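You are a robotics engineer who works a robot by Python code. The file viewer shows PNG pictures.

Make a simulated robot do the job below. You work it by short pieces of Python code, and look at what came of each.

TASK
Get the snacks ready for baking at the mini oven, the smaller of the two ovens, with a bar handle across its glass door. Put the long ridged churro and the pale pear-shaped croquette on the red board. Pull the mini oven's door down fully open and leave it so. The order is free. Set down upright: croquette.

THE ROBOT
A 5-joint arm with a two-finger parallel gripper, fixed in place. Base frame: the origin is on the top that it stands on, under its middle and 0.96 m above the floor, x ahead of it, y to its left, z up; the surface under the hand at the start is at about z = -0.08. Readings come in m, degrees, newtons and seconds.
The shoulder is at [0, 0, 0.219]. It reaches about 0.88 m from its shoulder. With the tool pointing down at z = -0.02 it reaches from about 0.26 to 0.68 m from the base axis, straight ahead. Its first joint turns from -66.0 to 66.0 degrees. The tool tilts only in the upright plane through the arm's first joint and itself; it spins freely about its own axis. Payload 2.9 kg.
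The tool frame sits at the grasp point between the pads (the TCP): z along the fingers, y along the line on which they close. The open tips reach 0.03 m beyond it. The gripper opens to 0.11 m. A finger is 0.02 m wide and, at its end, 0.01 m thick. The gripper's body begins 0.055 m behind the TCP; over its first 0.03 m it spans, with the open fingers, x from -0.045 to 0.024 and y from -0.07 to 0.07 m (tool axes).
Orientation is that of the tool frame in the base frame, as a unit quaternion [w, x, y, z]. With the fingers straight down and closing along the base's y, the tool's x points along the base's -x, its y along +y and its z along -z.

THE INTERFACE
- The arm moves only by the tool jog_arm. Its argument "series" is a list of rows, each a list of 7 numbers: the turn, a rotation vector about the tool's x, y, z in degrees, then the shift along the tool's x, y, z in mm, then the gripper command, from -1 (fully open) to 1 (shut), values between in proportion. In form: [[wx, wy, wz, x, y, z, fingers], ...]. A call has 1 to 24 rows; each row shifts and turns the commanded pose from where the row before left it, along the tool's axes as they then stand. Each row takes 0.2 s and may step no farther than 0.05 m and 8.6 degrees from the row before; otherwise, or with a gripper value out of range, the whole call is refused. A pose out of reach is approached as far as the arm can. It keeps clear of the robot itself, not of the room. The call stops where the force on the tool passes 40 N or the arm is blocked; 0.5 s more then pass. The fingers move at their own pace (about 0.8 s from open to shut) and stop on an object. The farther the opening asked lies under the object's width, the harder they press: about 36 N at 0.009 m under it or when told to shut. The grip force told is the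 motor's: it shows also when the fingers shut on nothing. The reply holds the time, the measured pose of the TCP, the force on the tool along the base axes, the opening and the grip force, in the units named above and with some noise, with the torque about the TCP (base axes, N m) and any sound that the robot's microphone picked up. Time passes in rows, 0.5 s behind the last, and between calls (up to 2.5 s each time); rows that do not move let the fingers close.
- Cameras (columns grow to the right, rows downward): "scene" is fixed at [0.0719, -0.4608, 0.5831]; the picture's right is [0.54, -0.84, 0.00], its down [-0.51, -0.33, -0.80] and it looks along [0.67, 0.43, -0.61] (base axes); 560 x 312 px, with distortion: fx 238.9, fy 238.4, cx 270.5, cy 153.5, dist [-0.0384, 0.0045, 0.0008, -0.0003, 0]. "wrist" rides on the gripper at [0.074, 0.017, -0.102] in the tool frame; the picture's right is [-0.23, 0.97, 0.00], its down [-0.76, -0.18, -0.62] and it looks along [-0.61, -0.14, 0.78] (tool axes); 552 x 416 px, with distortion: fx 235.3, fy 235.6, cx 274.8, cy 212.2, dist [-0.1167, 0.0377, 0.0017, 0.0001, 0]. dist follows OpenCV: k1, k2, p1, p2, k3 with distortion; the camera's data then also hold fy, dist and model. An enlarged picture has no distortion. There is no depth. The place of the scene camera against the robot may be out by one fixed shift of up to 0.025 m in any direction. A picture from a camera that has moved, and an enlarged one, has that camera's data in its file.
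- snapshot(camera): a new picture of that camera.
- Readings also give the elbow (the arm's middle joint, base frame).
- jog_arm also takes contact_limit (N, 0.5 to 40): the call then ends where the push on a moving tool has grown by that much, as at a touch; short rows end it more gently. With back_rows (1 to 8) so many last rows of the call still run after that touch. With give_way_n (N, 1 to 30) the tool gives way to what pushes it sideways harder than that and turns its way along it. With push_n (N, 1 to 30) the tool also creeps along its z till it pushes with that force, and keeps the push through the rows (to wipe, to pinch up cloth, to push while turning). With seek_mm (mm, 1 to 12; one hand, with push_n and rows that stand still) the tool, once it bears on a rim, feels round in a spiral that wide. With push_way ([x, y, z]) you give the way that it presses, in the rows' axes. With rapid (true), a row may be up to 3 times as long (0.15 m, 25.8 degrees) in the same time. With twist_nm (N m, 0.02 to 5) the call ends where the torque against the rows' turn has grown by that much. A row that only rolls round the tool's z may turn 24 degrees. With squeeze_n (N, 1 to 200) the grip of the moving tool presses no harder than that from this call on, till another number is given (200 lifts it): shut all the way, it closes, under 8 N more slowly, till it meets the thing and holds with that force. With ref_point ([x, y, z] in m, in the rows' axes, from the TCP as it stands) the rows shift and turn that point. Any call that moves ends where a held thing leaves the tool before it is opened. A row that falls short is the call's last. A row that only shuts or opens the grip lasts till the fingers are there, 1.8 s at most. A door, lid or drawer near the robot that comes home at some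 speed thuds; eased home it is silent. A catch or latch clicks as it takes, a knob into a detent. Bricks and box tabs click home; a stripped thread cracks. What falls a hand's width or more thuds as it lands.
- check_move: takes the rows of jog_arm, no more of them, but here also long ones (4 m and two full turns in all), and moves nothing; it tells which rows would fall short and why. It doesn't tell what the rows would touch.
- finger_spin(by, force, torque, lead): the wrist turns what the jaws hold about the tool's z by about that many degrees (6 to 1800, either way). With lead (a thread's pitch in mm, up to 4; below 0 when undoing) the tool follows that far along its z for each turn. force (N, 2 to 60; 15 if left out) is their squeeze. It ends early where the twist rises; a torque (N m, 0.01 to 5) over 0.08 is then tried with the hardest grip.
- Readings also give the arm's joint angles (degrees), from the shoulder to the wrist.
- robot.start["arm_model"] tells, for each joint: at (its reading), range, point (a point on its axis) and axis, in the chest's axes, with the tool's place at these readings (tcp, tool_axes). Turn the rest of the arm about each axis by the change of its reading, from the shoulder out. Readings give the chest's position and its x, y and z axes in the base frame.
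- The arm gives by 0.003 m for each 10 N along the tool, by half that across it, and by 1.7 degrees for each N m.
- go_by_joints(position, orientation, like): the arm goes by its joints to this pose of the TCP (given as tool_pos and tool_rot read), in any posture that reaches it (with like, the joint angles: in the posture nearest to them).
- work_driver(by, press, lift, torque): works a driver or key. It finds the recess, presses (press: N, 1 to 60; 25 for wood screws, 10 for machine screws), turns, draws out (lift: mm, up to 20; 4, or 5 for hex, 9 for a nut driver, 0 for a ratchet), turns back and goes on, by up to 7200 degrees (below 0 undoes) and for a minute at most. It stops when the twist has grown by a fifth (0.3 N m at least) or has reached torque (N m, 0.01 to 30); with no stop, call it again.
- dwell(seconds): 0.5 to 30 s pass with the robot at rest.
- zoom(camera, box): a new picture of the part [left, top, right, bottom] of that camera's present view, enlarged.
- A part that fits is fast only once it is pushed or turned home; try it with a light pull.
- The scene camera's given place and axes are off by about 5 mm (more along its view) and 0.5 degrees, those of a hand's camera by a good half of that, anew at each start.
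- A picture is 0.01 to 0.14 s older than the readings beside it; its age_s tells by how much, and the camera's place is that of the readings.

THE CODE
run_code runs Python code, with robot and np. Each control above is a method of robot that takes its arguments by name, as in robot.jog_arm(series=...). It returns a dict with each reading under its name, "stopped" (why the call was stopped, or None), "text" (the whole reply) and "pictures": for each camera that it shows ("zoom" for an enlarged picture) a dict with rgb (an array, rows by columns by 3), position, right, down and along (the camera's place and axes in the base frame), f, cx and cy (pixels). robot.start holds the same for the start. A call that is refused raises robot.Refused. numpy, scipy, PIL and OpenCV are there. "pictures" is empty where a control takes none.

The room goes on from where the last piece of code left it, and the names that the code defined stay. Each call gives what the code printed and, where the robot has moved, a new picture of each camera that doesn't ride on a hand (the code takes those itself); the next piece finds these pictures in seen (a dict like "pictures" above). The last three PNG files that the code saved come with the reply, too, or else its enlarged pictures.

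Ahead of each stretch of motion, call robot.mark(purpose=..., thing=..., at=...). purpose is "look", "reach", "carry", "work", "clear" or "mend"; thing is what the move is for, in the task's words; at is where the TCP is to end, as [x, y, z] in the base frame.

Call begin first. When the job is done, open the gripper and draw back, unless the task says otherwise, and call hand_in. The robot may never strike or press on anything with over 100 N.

Request:
begin()

```text
The code runs in /workdir/runs/start0.
clock: 0.0
tool_pos: [0.3863, 0.0654, 0.4427]
tool_rot: [-0.001, 0.0, 1.0, -0.001]
contact_force: [0.4, -0.4, 0.0]
moment: [0.01, -0.03, -0.04]
finger_gap: 0.1101
finger_force: 0.0
joint angles: [-9.8, 5.5, 0.0, 74.2, 0.0, 100.3, 9.8]
elbow: [0.0579, 0.0103, 0.556]
chest position: [0.0001, 0.0006, 0.2189]
chest axes: [[1.0, -0.0004, 0.0], [0.0004, 1.0, 0.0], [0.0, 0.0, 1.0]]
at 0 s; pictures: scene
```

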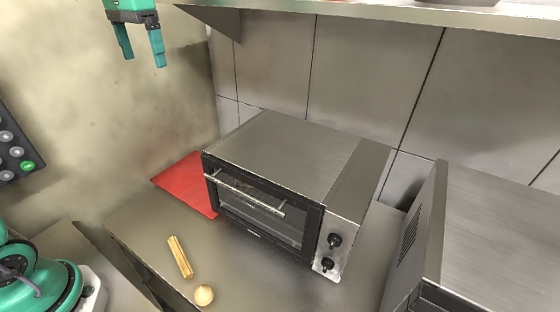

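```python
from PIL import Image
import cv2
print(robot.start.keys())
print(robot.start['arm_model'])
def save(p,name,scale=1):
    im=Image.fromarray(p['rgb'])
    if scale!=1: im=im.resize((int(im.width*scale),int(im.height*scale)),Image.LANCZOS)
    im.save(name)
s=robot.snapshot(camera='scene')['pictures']['scene']
w=robot.snapshot(camera='wrist')['pictures']['wrist']
print({k:v for k,v in s.items() if k!='rgb'})
print({k:v for k,v in w.items() if k!='rgb'})
save(s,'s.png',2.5); save(w,'w.png',2)
```

```text
dict_keys(['stopped', 'text', 'clock', 'tool_pos', 'tool_rot', 'contact_force', 'moment', 'finger_gap', 'finger_force', 'joint angles', 'elbow', 'chest position', 'chest axes', 'pictures', 'arm_model'])
{'at': [-9.76, 5.49, 0.0, 74.25, 0.0, 100.26, 9.79], 'range': [[-64.0, 64.0], [-84.0, 118.0], [0.0, 0.0], [2.0, 147.0], [0.0, 0.0], [-107.0, 124.0], [-172.0, 172.0]], 'point': [[0.0, 0.0, -0.119], [0.0, 0.0, 0.0], [0.0096, 0.0017, 0.1015], [0.0606, 0.0104, 0.3357], [0.161, 0.0277, 0.3837], [0.3852, 0.0663, 0.4249], [0.3852, 0.0663, 0.3589]], 'axis': [[0.0, 0.0, -1.0], [-0.1696, 0.9855, 0.0], [0.0, 0.0, 0.0], [-0.1696, 0.9855, 0.0], [0.0, 0.0, 0.0], [-0.1696, 0.9855, 0.0], [0.0001, 0.0, -1.0]], 'slides': [False, False, False, False, False, False, False], 'tcp': [0.3852, 0.0663, 0.2239], 'tool_axes': [[-1.0, 0.0004, -0.0001], [0.0004, 1.0, 0.0], [0.0001, 0.0, -1.0]]}
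{'position': array([ 0.0719, -0.4608,  0.5831]), 'right': array([ 0.5402, -0.8415,  0.    ]), 'down': array([-0.5097, -0.3272, -0.7957]), 'along': array([ 0.6696,  0.4298, -0.6057]), 'f': 238.9, 'cx': 270.5, 'cy': 153.5, 'fy': 238.4, 'dist': array([-0.0384,  0.0045,  0.0008, -0.0003,  0.    ]), 'model': 'radial', 'age_s': 0.045}
{'position': array([0.312 , 0.0823, 0.5465]), 'right': array([2.265e-01, 9.741e-01, 2.000e-04]), 'down': array([ 0.7625, -0.1774,  0.6221]), 'along': array([ 0.606 , -0.1408, -0.7828]), 'f': 235.3, 'cx': 274.8, 'cy': 212.2, 'fy': 235.6, 'dist': array([-1.167e-01,  3.770e-02,  1.700e-03,  1.000e-04,  0.000e+00]), 'model': 'radial', 'age_s': 0.032}
at 0 s; pictures: s.png, w.png
```

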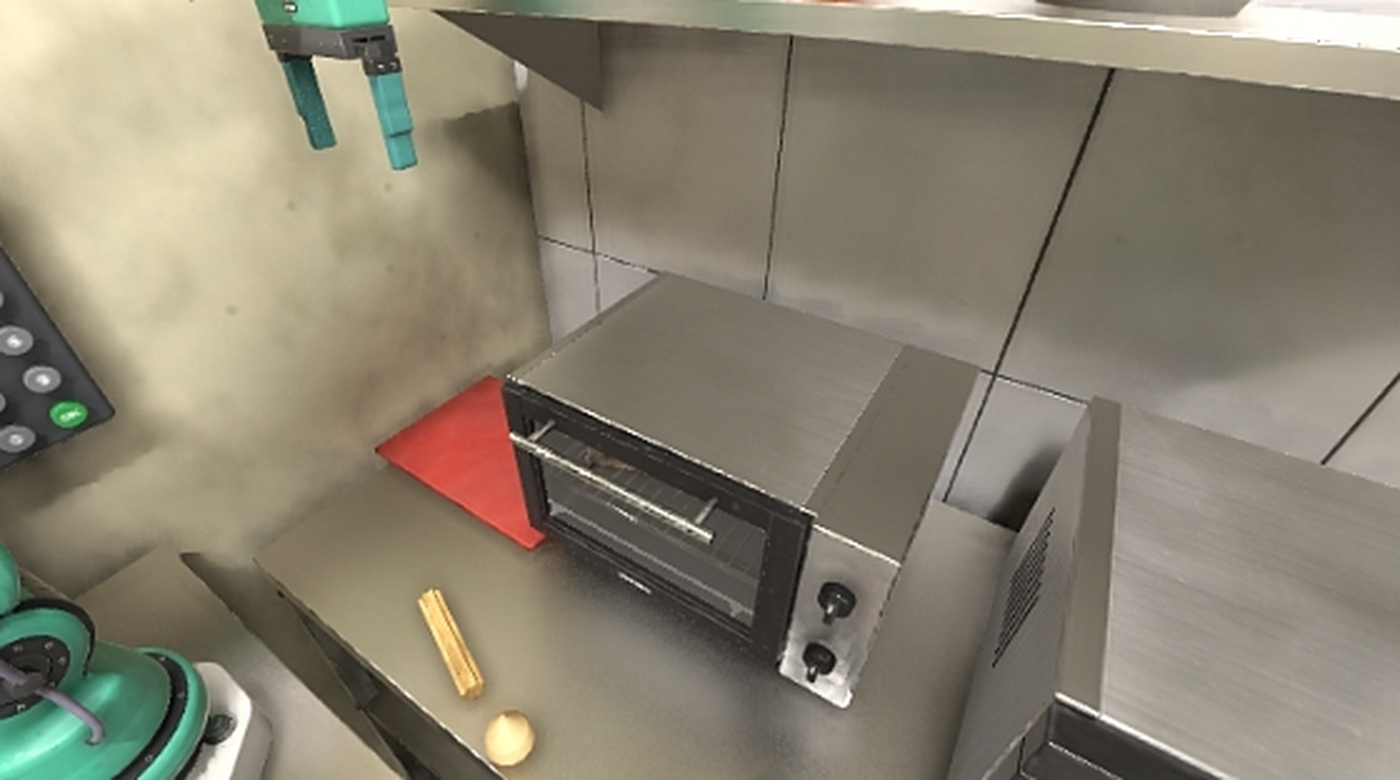

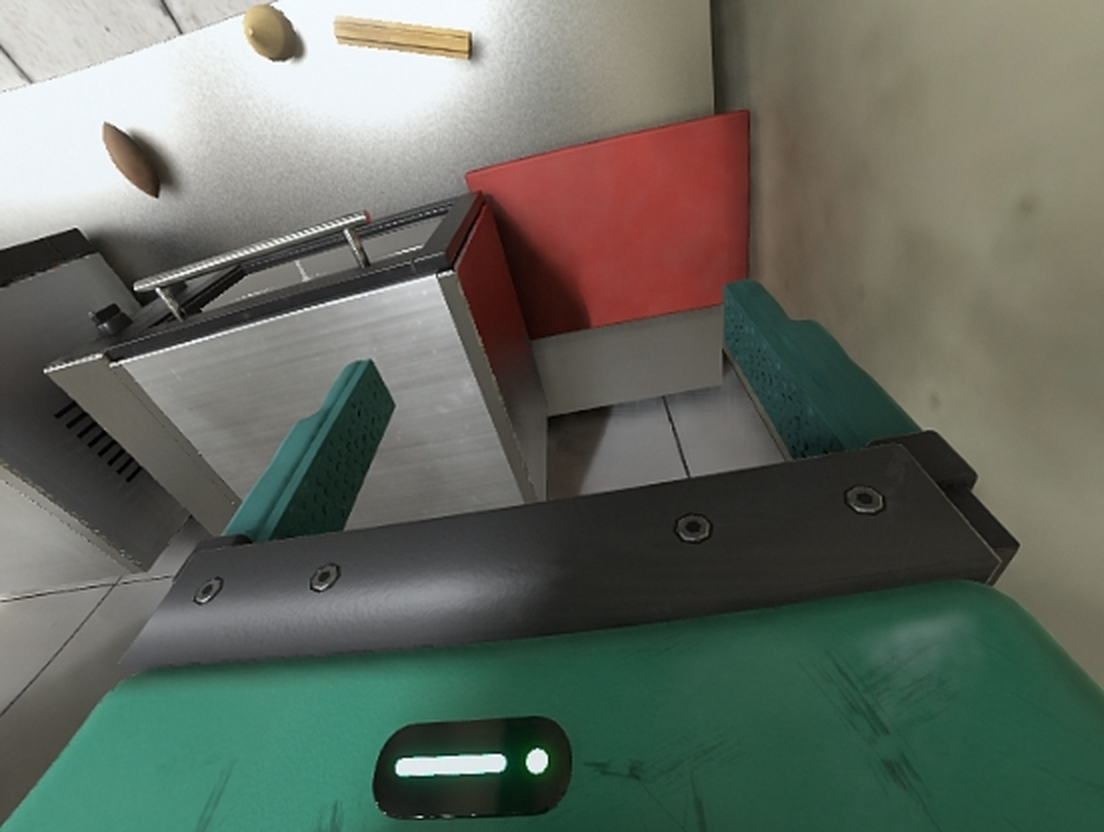

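```python
def zoom(cam,box,name):
    p=robot.zoom(camera=cam,box=box)['pictures']['zoom']
    save(p,name); print(name,p['rgb'].shape,{k:v for k,v in p.items() if k!='rgb'})
    return p
z1=zoom('scene',[140,212,260,312],'z1.png')
z2=zoom('scene',[180,120,380,300],'z2.png')
z3=zoom('wrist',[30,0,260,170],'z3.png')
```

```text
z1.png (312, 560, 3) {'position': array([ 0.0719, -0.4608,  0.5831]), 'right': array([ 0.5402, -0.8415,  0.    ]), 'down': array([-0.5097, -0.3272, -0.7957]), 'along': array([ 0.6696,  0.4298, -0.6057]), 'f': 715.1, 'cx': 495.9, 'cy': -176.0, 'age_s': 0.045}
z2.png (312, 560, 3) {'position': array([ 0.0719, -0.4608,  0.5831]), 'right': array([ 0.5402, -0.8415,  0.    ]), 'down': array([-0.5097, -0.3272, -0.7957]), 'along': array([ 0.6696,  0.4298, -0.6057]), 'f': 405.3, 'cx': 263.2, 'cy': 57.5, 'age_s': 0.045}
z3.png (417, 552, 3) {'position': array([0.312 , 0.0823, 0.5465]), 'right': array([2.265e-01, 9.741e-01, 2.000e-04]), 'down': array([ 0.7625, -0.1774,  0.6221]), 'along': array([ 0.606 , -0.1408, -0.7828]), 'f': 509.9, 'cx': 584.1, 'cy': 508.0, 'age_s': 0.032}
at 0 s; pictures: z1.png, z2.png, z3.png
```

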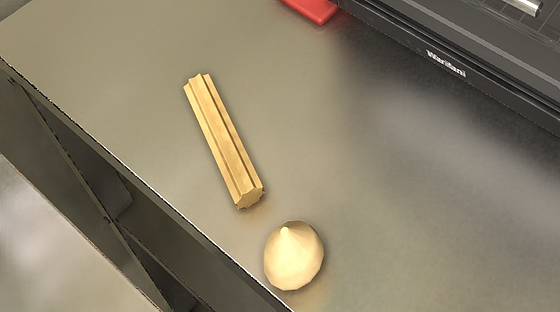

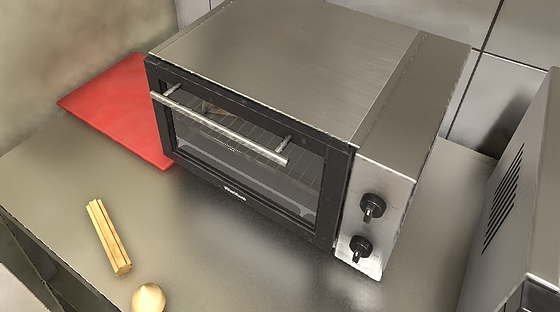

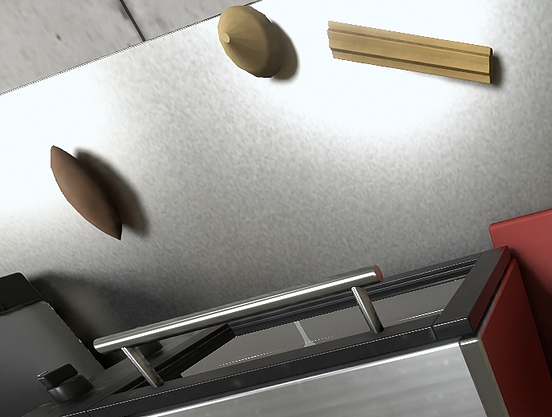

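```python
def ray(p,u,v):
    if 'dist' in p:
        K=np.array([[p['f'],0,p['cx']],[0,p['fy'],p['cy']],[0,0,1]])
        x,y=cv2.undistortPointsIter(np.array([[[u,v]]],float),K,np.array(p['dist']),None,None,(3,100,1e-9))[0,0]
    else:
        x=(u-p['cx'])/p['f'];y=(v-p['cy'])/p['f']
    d=np.array(p['along'])+x*np.array(p['right'])+y*np.array(p['down'])
    return np.array(p['position']),d/np.linalg.norm(d)
def onz(p,u,v,z):
    o,d=ray(p,u,v); return o+d*(z-o[2])/d[2]
def tri(*obs):
    A=np.zeros((3,3));b=np.zeros(3);R=[ray(*o) for o in obs]
    for o,d in R:
        M=np.eye(3)-np.outer(d,d);A+=M;b+=M@o
    X=np.linalg.solve(A,b)
    return X,[round(float(np.linalg.norm(np.cross(X-o,d))),4) for o,d in R]
def proj(p,X):
    X=np.atleast_2d(X)-np.array(p['position'])
    c=np.stack([X@p['right'],X@p['down'],X@p['along']],1)
    if 'dist' in p:
        K=np.array([[p['f'],0,p['cx']],[0,p['fy'],p['cy']],[0,0,1]])
        return cv2.projectPoints(c,np.zeros(3),np.zeros(3),K,np.array(p['dist']))[0][:,0]
    return np.stack([p['cx']+p['f']*c[:,0]/c[:,2],p['cy']+p['f']*c[:,1]/c[:,2]],1)
def zoom(cam,box,name,scale=2):
    p=robot.zoom(camera=cam,box=box)['pictures']['zoom']
    save(p,name,scale)
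    return p
np.set_printoptions(precision=4,suppress=True)
z4=zoom('scene',[190,140,330,225],'z4.png')
z5=zoom('scene',[200,195,360,290],'z5.png')
z6=zoom('wrist',[10,70,260,220],'z6.png')
print('tip',tri((z1,284,230),(z3,225,37)))
print('churro a',tri((z1,251,192),(z3,329,38)))
print('churro b',tri((z1,197,78),(z3,491,62)))
```

```text
tip (array([ 0.2008, -0.1867, -0.0093]), [0.0061, 0.0061])
churro a (array([ 0.215 , -0.1201, -0.0499]), [0.0049, 0.0049])
churro b (array([ 0.2624,  0.0106, -0.0485]), [0.004, 0.004])
at 0 s; pictures: z4.png, z5.png, z6.png
```

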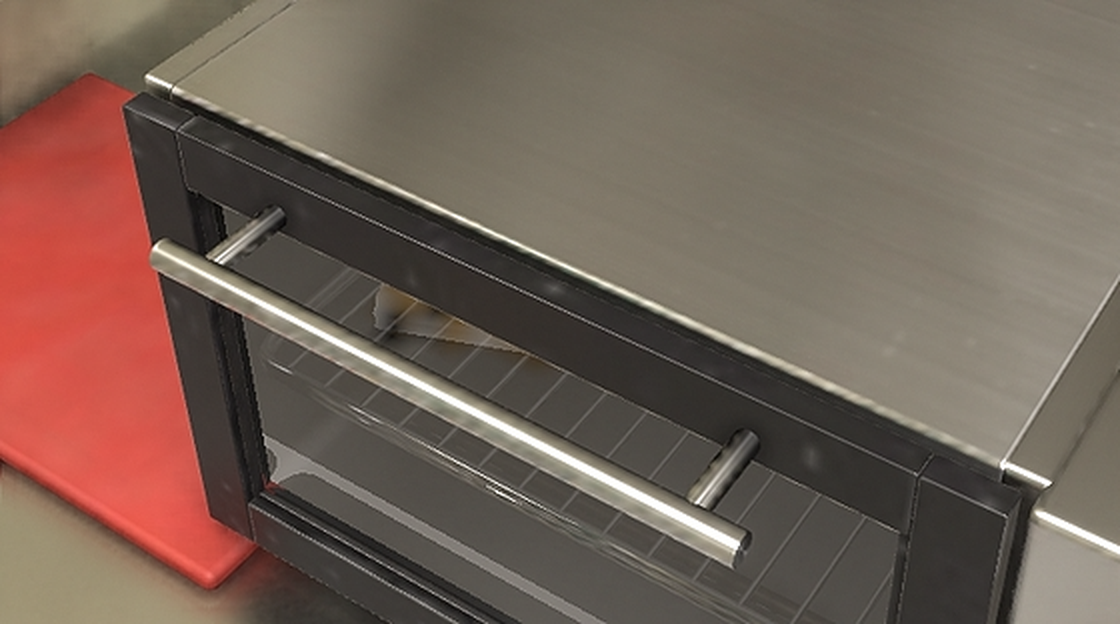

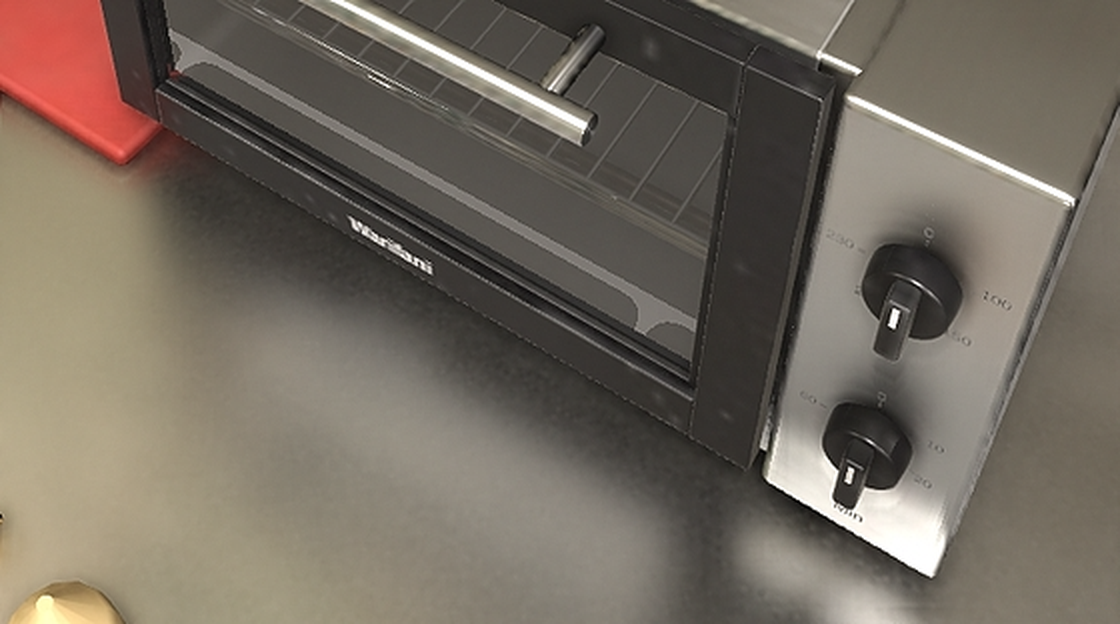

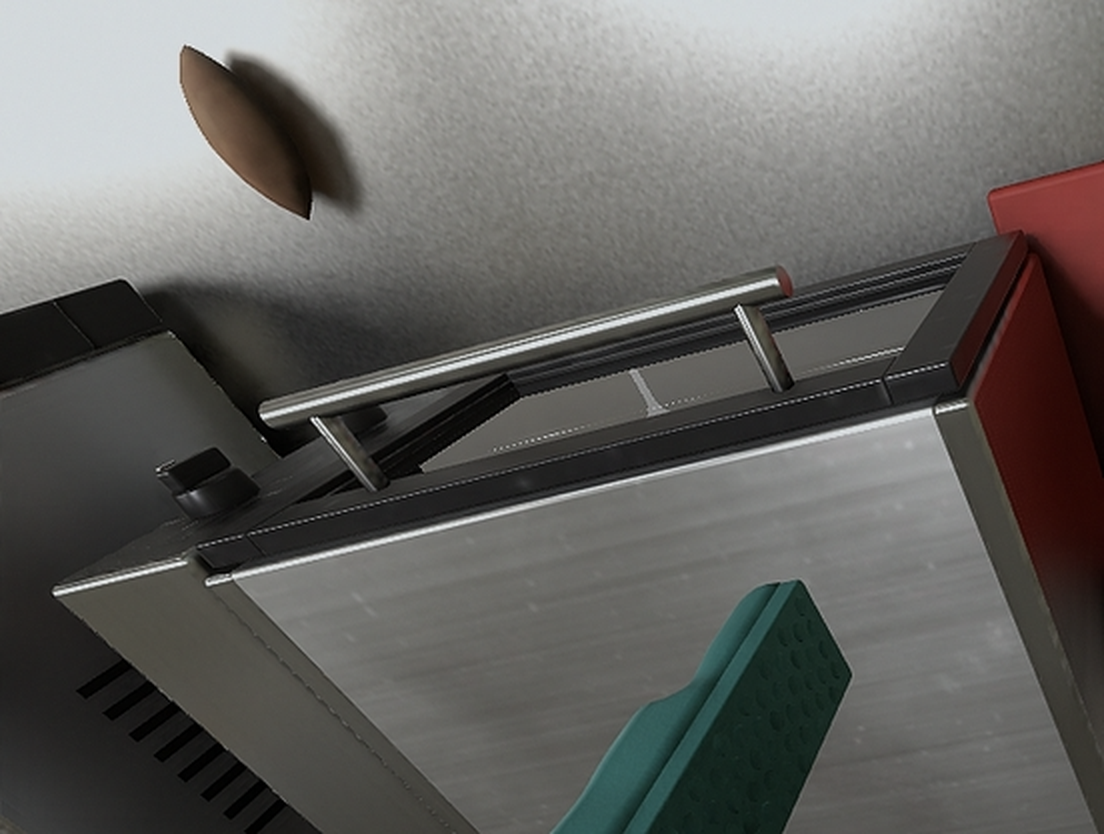

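```python
def H(p,u,v,s=2): return (p,(u+0.5)/s-0.5,(v+0.5)/s-0.5)
pts={
'hL':(H(z4,158,255),H(z6,786,281)),
'hR':(H(z4,742,549),H(z6,264,414)),
'postL':(H(z4,277,216),H(z6,782,385)),
'postR':(H(z4,747,440),H(z6,378,485)),
'doorTL':(H(z4,124,108),H(z6,950,364)),
'doorTR':(H(z4,1008,514),H(z6,196,548)),
'doorBL':(H(z4,212,516),H(z6,1020,232)),
'bodyTL':(H(z4,147,78),H(z6,971,402)),
'bodyTR':(H(z5,1073,202),H(z6,54,592)),
'board':(H(z4,213,581),H(z6,989,193)),
'board2':(H(s,376,450,2.5),H(w,749,111)),
'board3':(H(s,493,376,2.5),H(w,748,297)),
}
for k,v in pts.items(): print(k,tri(*v))
z7=zoom('scene',[90,0,200,80],'z7.png')
print(proj(z7,[[0.3863,0.0654+0.06,0.4127],[0.3863,0.0654-0.06,0.4127]])*2)
z8=zoom('wrist',[220,30,400,220],'z8.png')
z9=zoom('scene',[0,180,200,312],'z9.png')
```

```text
hL (array([ 0.3662, -0.0747,  0.1696]), [0.0038, 0.0038])
hR (array([ 0.3668, -0.3098,  0.1666]), [0.0019, 0.0019])
postL (array([ 0.403 , -0.0953,  0.1694]), [0.0023, 0.0023])
postR (array([ 0.4051, -0.2892,  0.1648]), [0.0014, 0.0014])
doorTL (array([ 0.405 , -0.0212,  0.1872]), [0.003, 0.003])
doorTR (array([ 0.409 , -0.3735,  0.1801]), [0.0009, 0.0009])
doorBL (array([ 0.4042, -0.0223, -0.0449]), [0.0049, 0.0049])
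bodyTL (array([ 0.42  , -0.018 ,  0.1901]), [0.0025, 0.0025])
bodyTR (array([ 0.413 , -0.4548,  0.1802]), [0.0008, 0.0008])
board (array([ 0.3848, -0.0367, -0.0615]), [0.0036, 0.0036])
board2 (array([ 0.3877,  0.2937, -0.0556]), [0.0048, 0.0048])
board3 (array([ 0.6241,  0.2922, -0.0611]), [0.0006, 0.0006])
[[505.4374 498.0561]
 [747.5063 564.1781]]
at 0 s; pictures: z7.png, z8.png, z9.png
```

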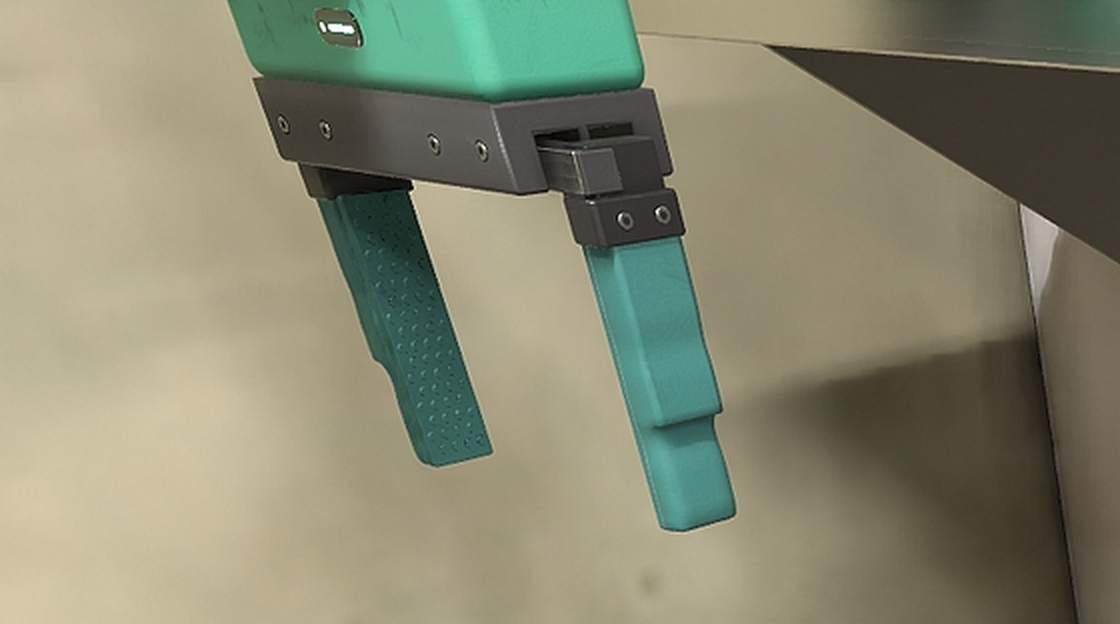

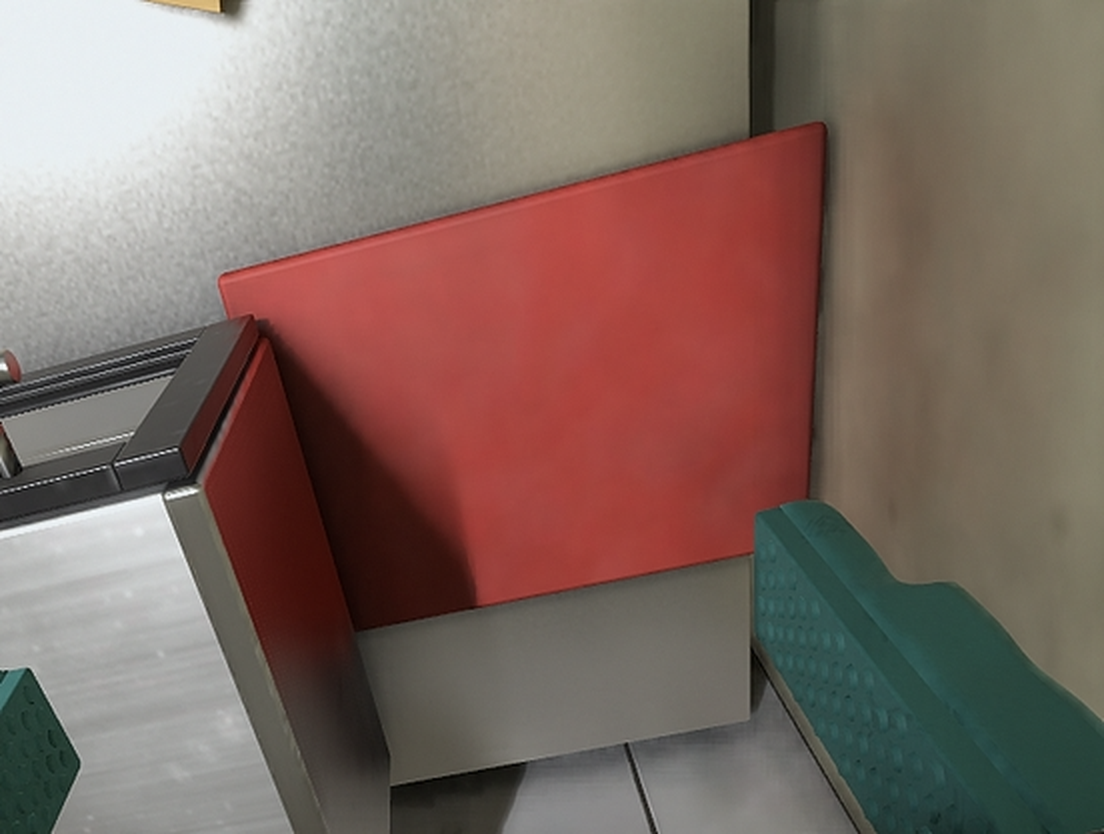

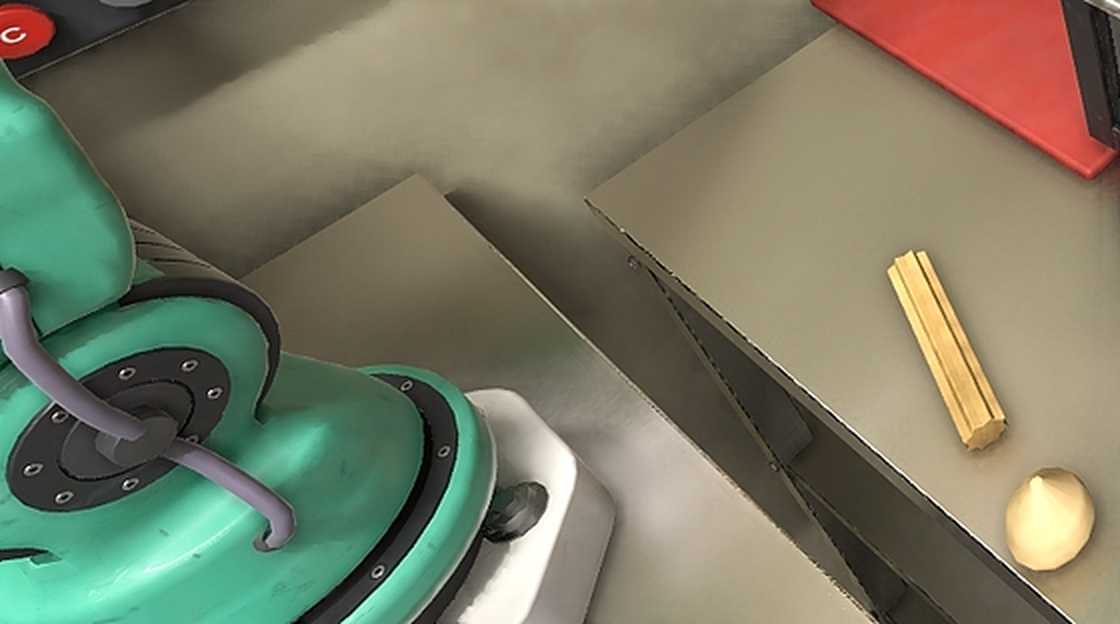

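```python
from scipy.optimize import least_squares
from scipy.spatial.transform import Rotation as Rot
pts['tip']=((z1,284,230),(z3,225,37))
pts['cha']=((z1,250,198),(z3,331,40))
pts['chb']=((z1,199,75),(z3,490,63))
known=[(H(z7,436,466),[0.3763,0.0654+0.055,0.4127]),(H(z7,493,452),[0.3963,0.0654+0.055,0.4127]),(H(z7,661,528),[0.3763,0.0654-0.055,0.4127]),(H(z7,737,516),[0.3963,0.0654-0.065,0.4127])]
def adj(p,dx,rv):
    q=dict(p);R=Rot.from_rotvec(rv).as_matrix()
    q['position']=np.array(p['position'])+dx
    for k in('right','down','along'): q[k]=R@np.array(p[k])
    return q
keys=[k for k in pts if k not in('board3','cha')]
def res(x):
    r=[]
    for (p,u,v),X in known:
        o,d=ray(adj(p,x[:3],x[3:6]),u,v); r+=list(np.cross(np.array(X)-o,d)/0.0015)
    P={}
    for k in keys:
        a,b=pts[k]
        X,e=tri((adj(a[0],x[:3],x[3:6]),a[1],a[2]),(adj(b[0],x[6:9],x[9:12]),b[1],b[2]))
        o,d=ray(adj(a[0],x[:3],x[3:6]),a[1],a[2]); r+=list(np.cross(X-o,d)/0.001);P[k]=X
    for a,b in(('hL','hR'),('postL','postR'),('doorTL','doorTR'),('board','board2')): r.append((P[a][2]-P[b][2])/0.003)
    r+=list((P['doorTL']-P['doorBL'])[:2]/0.003)
    r+=list(x[:3]/0.015)+list(x[3:6]/0.006)+list(x[6:9]/0.002)+list(x[9:12]/0.004)
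    return np.array(r)
sol=least_squares(res,np.zeros(12),x_scale=0.01);X0=sol.x;print(X0,sol.cost)
for k,(a,b) in pts.items(): print(k,tri((adj(a[0],X0[:3],X0[3:6]),a[1],a[2]),(adj(b[0],X0[6:9],X0[9:12]),b[1],b[2])))
S=lambda p: adj(p,X0[:3],X0[3:6])
print('kibbeh',onz(*H(z6,185,45),-0.06),onz(*H(z6,309,219),-0.06))
```

```text
[ 0.0064 -0.0092 -0.0121 -0.0007  0.0004  0.0003 -0.0005  0.0001 -0.0011
  0.0006  0.0001 -0.001 ] 5.270815868548573
hL (array([ 0.3705, -0.0817,  0.1547]), [0.0007, 0.0007])
hR (array([ 0.3689, -0.3199,  0.1568]), [0.0001, 0.0001])
postL (array([ 0.408 , -0.1027,  0.1547]), [0.0002, 0.0002])
postR (array([ 0.4079, -0.2992,  0.1543]), [0.0002, 0.0002])
doorTL (array([ 0.411 , -0.0266,  0.171 ]), [0.0003, 0.0003])
doorTR (array([ 0.4109, -0.3835,  0.1713]), [0.0002, 0.0002])
doorBL (array([ 0.4099, -0.0267, -0.0638]), [0.0012, 0.0012])
bodyTL (array([ 0.4266, -0.0233,  0.1737]), [0.0, 0.0])
bodyTR (array([ 0.4142, -0.4641,  0.1728]), [0.0001, 0.0001])
board (array([ 0.39  , -0.0413, -0.0801]), [0.0003, 0.0003])
board2 (array([ 0.3951,  0.3004, -0.0805]), [0.0001, 0.0001])
board3 (array([ 0.6407,  0.3014, -0.09  ]), [0.0032, 0.0032])
tip (array([ 0.2025, -0.194 , -0.0225]), [0.001, 0.001])
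cha (array([ 0.2159, -0.1267, -0.0713]), [0.0015, 0.0015])
chb (array([ 0.2668,  0.0059, -0.0629]), [0.002, 0.002])
kibbeh [ 0.2266 -0.4269 -0.06  ] [ 0.3111 -0.4275 -0.06  ]
at 0 s; pictures: none, as the robot has not moved
```

```python
from scipy.spatial.transform import Slerp
from scipy.interpolate import CubicSpline, PchipInterpolator
def Rq(q): return Rot.from_quat([q[1],q[2],q[3],q[0]])
def ori(p,heading,tilt=0):
    # heading: direction of tool x when vertical; tilt>0: fingers lean outward (away from base)
    h=np.radians(heading);az=np.arctan2(p[1],p[0])
    x=np.array([np.cos(h),np.sin(h),0]);z=np.array([0,0,-1.]);R=Rot.from_matrix(np.stack([x,np.cross(z,x),z],1))
    t=np.array([-np.sin(az),np.cos(az),0])
    return Rot.from_rotvec(-t*np.radians(tilt))*R
def g(gap): return float(np.clip(1-2*gap/0.11,-1,1))
def rows_from(poses,p0,R0):
    rows=[];p,R=np.array(p0),R0
    for q,Q,gr in poses:
        rows.append([*np.degrees((R.inv()*Q).as_rotvec()),*(R.inv().apply(np.array(q)-p)*1000),gr]);p,R=np.array(q),Q
    return [[float(v) for v in r] for r in rows]
def path(wps,step=0.04,dang=7,ease=True):
    # wps: [x,y,z,heading,tilt,gap]
    W=np.array(wps,float)
    d=np.maximum(np.linalg.norm(np.diff(W[:,:3],axis=0),axis=1)/step,np.linalg.norm(np.diff(W[:,3:5],axis=0),axis=1)/dang)
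    t=np.r_[0,np.cumsum(d)];f=PchipInterpolator(t,W)
    tt=np.linspace(0,t[-1],600);V=f(tt)
    c=np.r_[0,np.cumsum(np.maximum(np.linalg.norm(np.diff(V[:,:3],axis=0),axis=1)/step,np.linalg.norm(np.diff(V[:,3:5],axis=0),axis=1)/dang))]
    n=int(np.ceil(c[-1]+(1.4 if ease else 0)));wt=np.ones(n)
    if ease and n>=3: wt[0]=0.5;wt[-1]=0.35;wt[-2]=0.75
    u=np.cumsum(wt)/wt.sum()*c[-1]
    return [(v[:3],ori(v[:3],v[3],v[4]),g(v[5])) for v in f(np.interp(u,c,tt))]
last=robot.start
def cur(): return np.array(last['tool_pos']),Rq(last['tool_rot'])
def chk(poses):
    r=robot.check_move(series=rows_from(poses,*cur()));print(len(poses),r['text'])
def go(poses,**kw):
    global last
    last=robot.jog_arm(series=rows_from(poses,*cur()),**kw);print(last['text']);return last
za=zoom('wrist',[110,0,250,45],'za.png');zb=zoom('scene',[155,228,225,312],'zb.png')
for tilt in (0,-4):
    P=path([[*cur()[0],180,0,0.11],[0.27,-0.04,0.2,240,tilt,0.07],[0.241,-0.06,0.03,249,tilt,0.06],[0.241,-0.06,-0.055,249,tilt,0.06]])
    chk(P)
```

```text
18 would fall short: row 16 (row 16: joint 3 at its end (1 is at the shoulder); short by 0.038 m and 0.0 degrees; another posture of the arm reaches the last pose)
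18 every row is in reach
at 0 s; pictures: scene, za.png, zb.png
```

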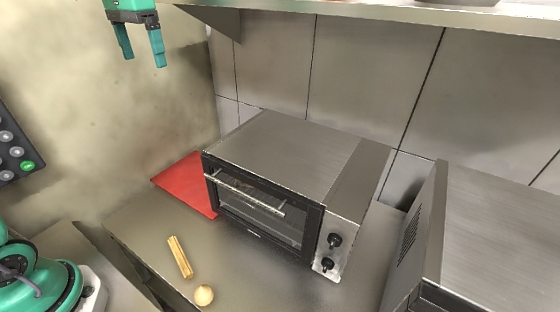

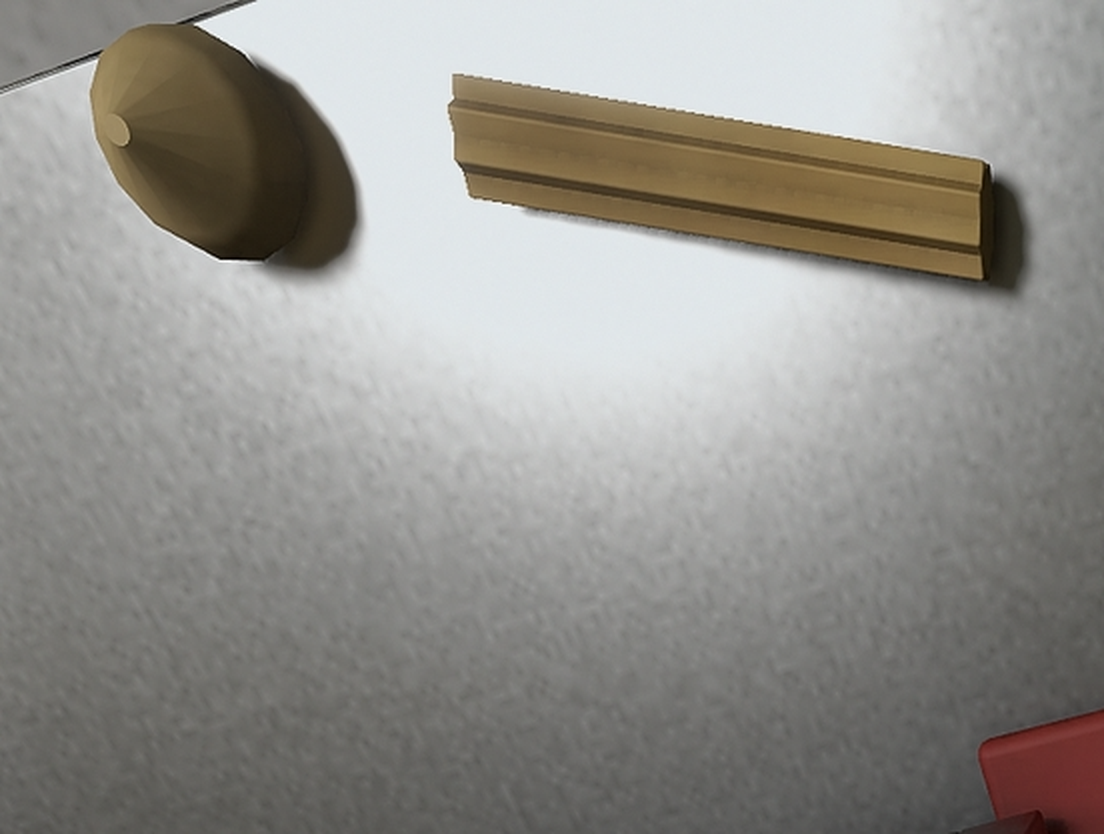

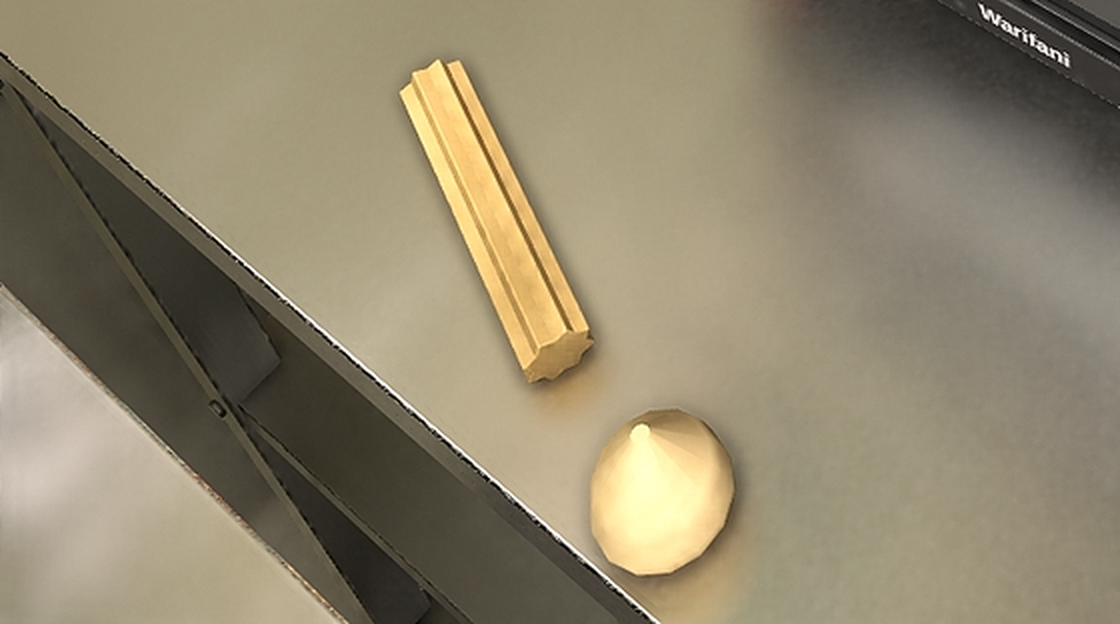

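```python
Wc=lambda p: adj(p,X0[6:9],X0[9:12])
for z in(-0.07,-0.078):
    print(onz(*H(Wc(za),460,137),z),onz(*H(Wc(za),986,220),z),onz(*H(S(zb),558,356),z),onz(*H(S(zb),434,82),z))
print(tri(H(S(zb),640,432),H(Wc(za),119,130)))
P=path([[*cur()[0],180,0,0.11],[0.275,-0.035,0.22,240,-2,0.075],[0.243,-0.06,0.02,249,-3,0.065]])
chk(P)
robot.mark(purpose='reach',thing='churro',at=[0.241,-0.06,-0.055])
r=go(P)
print(r['pictures'].keys())
w1=robot.snapshot(camera='wrist')['pictures']['wrist'];save(w1,'w1.png',2)
```

```text
[ 0.2172 -0.1274 -0.07  ] [ 0.2659  0.0062 -0.07  ] [ 0.2141 -0.1265 -0.07  ] [ 0.2642  0.0046 -0.07  ]
[ 0.216  -0.1301 -0.078 ] [ 0.2653  0.0052 -0.078 ] [ 0.2158 -0.1222 -0.078 ] [ 0.2665  0.0106 -0.078 ]
(array([ 0.2028, -0.1937, -0.0233]), [0.0011, 0.0011])
16 every row is in reach
clock: 3.9
tool_pos: [0.2432, -0.0583, 0.0205]
tool_rot: [-0.018, -0.567, 0.823, 0.019]
contact_force: [-0.2, 0.4, 0.5]
moment: [0.0, -0.03, -0.03]
finger_gap: 0.0664
finger_force: 0.1
joint angles: [13.6, 16.9, 0.0, 145.1, 0.0, 20.9, -82.6]
elbow: [0.125, -0.0293, 0.5367]
joints allow a turn about the tool's z of: [250.0, -90.0]
chest position: [0.0001, 0.0006, 0.2189]
chest axes: [[1.0, 0.0, 0.0], [0.0, 1.0, 0.0], [0.0, 0.0, 1.0]]
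dict_keys([])
at 4 s; pictures: scene, w1.png
```

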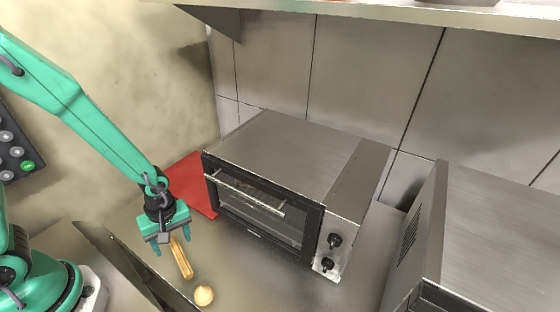

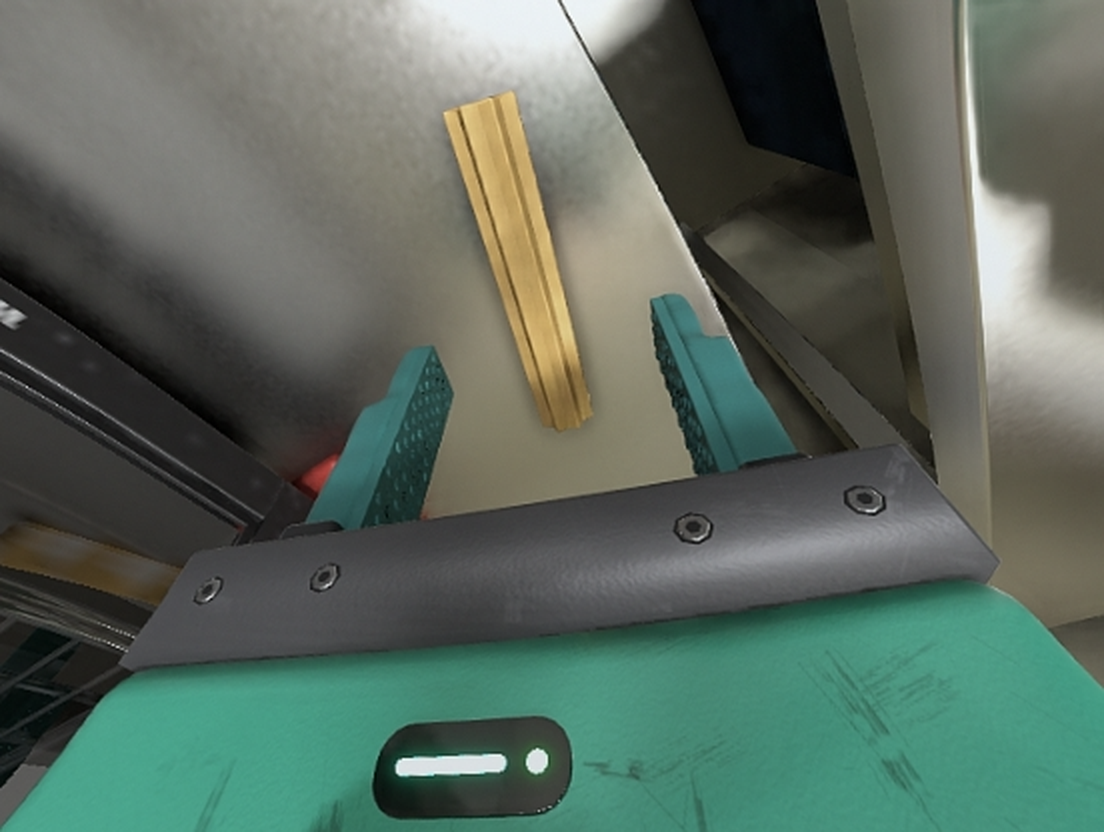

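```python
print(tri(H(w1,479,102),H(S(zb),558,356),H(Wc(za),460,137)))
print(tri(H(w1,479,102),H(S(zb),558,356)))
for z in(-0.07,-0.078):
    a,b,c,d=[onz(*H(w1,*uv),z) for uv in((444,113),(513,92),(543,425),(593,414))]
    print(z,(a+b)/2,(c+d)/2,np.linalg.norm(a-b),np.linalg.norm(c-d),(a+b+c+d)/4)
for z in(-0.08,-0.085,-0.09,-0.095):
    print(z,onz(*H(w1,560,2),z),onz(*H(w1,715,300),z),onz(*H(S(zb),2,56),z),onz(*H(S(zb),655,620),z),onz(*H(Wc(za),2,92),z),onz(*H(Wc(za),250,2),z))
zc=zoom('scene',[130,200,230,312],'zc.png')
p,R=cur()
print(proj(S(zc),[p+R.apply([0.01,sg*0.0332,0.03]) for sg in(1,-1)])*2+0.5)
print(proj(w1,[p+R.apply([0.01,sg*0.0332,0.03]) for sg in(1,-1)])*2+0.5)
```

```text
(array([ 0.2175, -0.1275, -0.0695]), [0.0038, 0.0036, 0.0003])
(array([ 0.2175, -0.1278, -0.0688]), [0.0037, 0.0037])
-0.07 [ 0.2215 -0.1287 -0.07  ] [ 0.2719  0.0077 -0.07  ] 0.025556580899000085 0.02662894654157294 [ 0.2467 -0.0605 -0.07  ]
-0.078 [ 0.2222 -0.1289 -0.078 ] [ 0.2747  0.0131 -0.078 ] 0.026606132475961056 0.027722537775313052 [ 0.2484 -0.0579 -0.078 ]
-0.08 [ 0.1805 -0.1371 -0.08  ] [ 0.1804 -0.0038 -0.08  ] [ 0.1741  0.1801 -0.08  ] [ 0.1739 -0.215  -0.08  ] [ 0.1791 -0.2477 -0.08  ] [ 0.179  -0.1712 -0.08  ]
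-0.085 [ 0.1799 -0.1374 -0.085 ] [ 0.1798 -0.0009 -0.085 ] [ 0.1748  0.1851 -0.085 ] [ 0.1746 -0.213  -0.085 ] [ 0.178  -0.2504 -0.085 ] [ 0.1779 -0.1732 -0.085 ]
-0.09 [ 0.1793 -0.1377 -0.09  ] [ 0.1791  0.002  -0.09  ] [ 0.1755  0.1901 -0.09  ] [ 0.1753 -0.211  -0.09  ] [ 0.1769 -0.253  -0.09  ] [ 0.1768 -0.1753 -0.09  ]
-0.095 [ 0.1787 -0.138  -0.095 ] [ 0.1785  0.005  -0.095 ] [ 0.1763  0.1951 -0.095 ] [ 0.1761 -0.2091 -0.095 ] [ 0.1759 -0.2556 -0.095 ] [ 0.1758 -0.1773 -0.095 ]
[[474.7244 288.1038]
 [609.8784 218.8326]]
[[649.8233 307.5917]
 [444.3522 350.8751]]
at 4 s; pictures: zc.png
```

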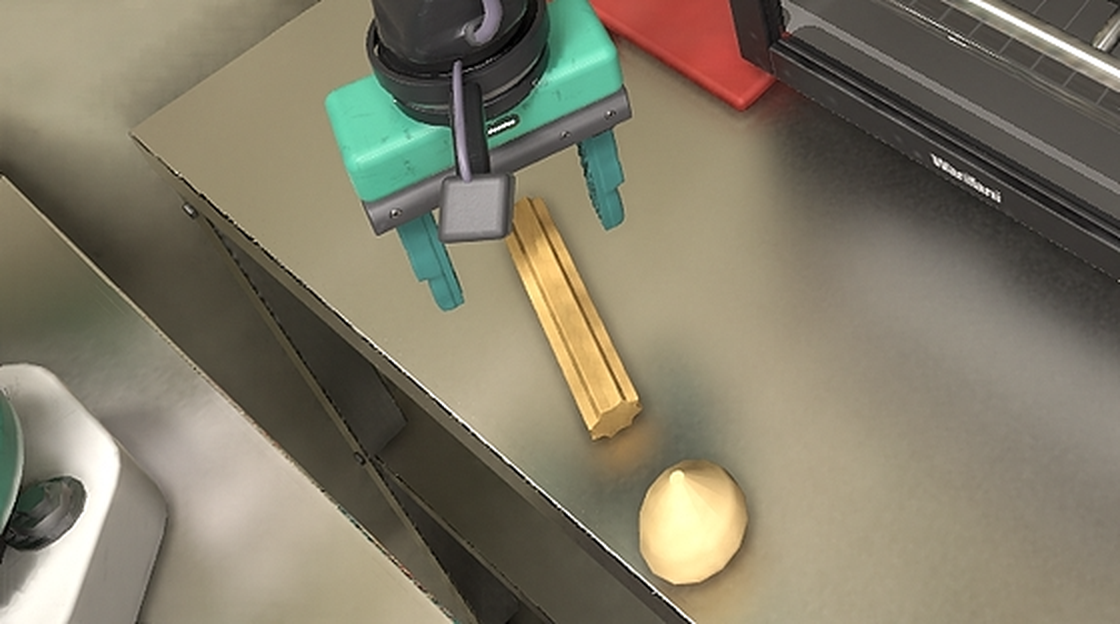

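```python
zd=zoom('wrist',[180,30,380,230],'zd.png');ze=zoom('scene',[140,225,215,285],'ze.png')
```

```text
at 4 s; pictures: zd.png, ze.png
```

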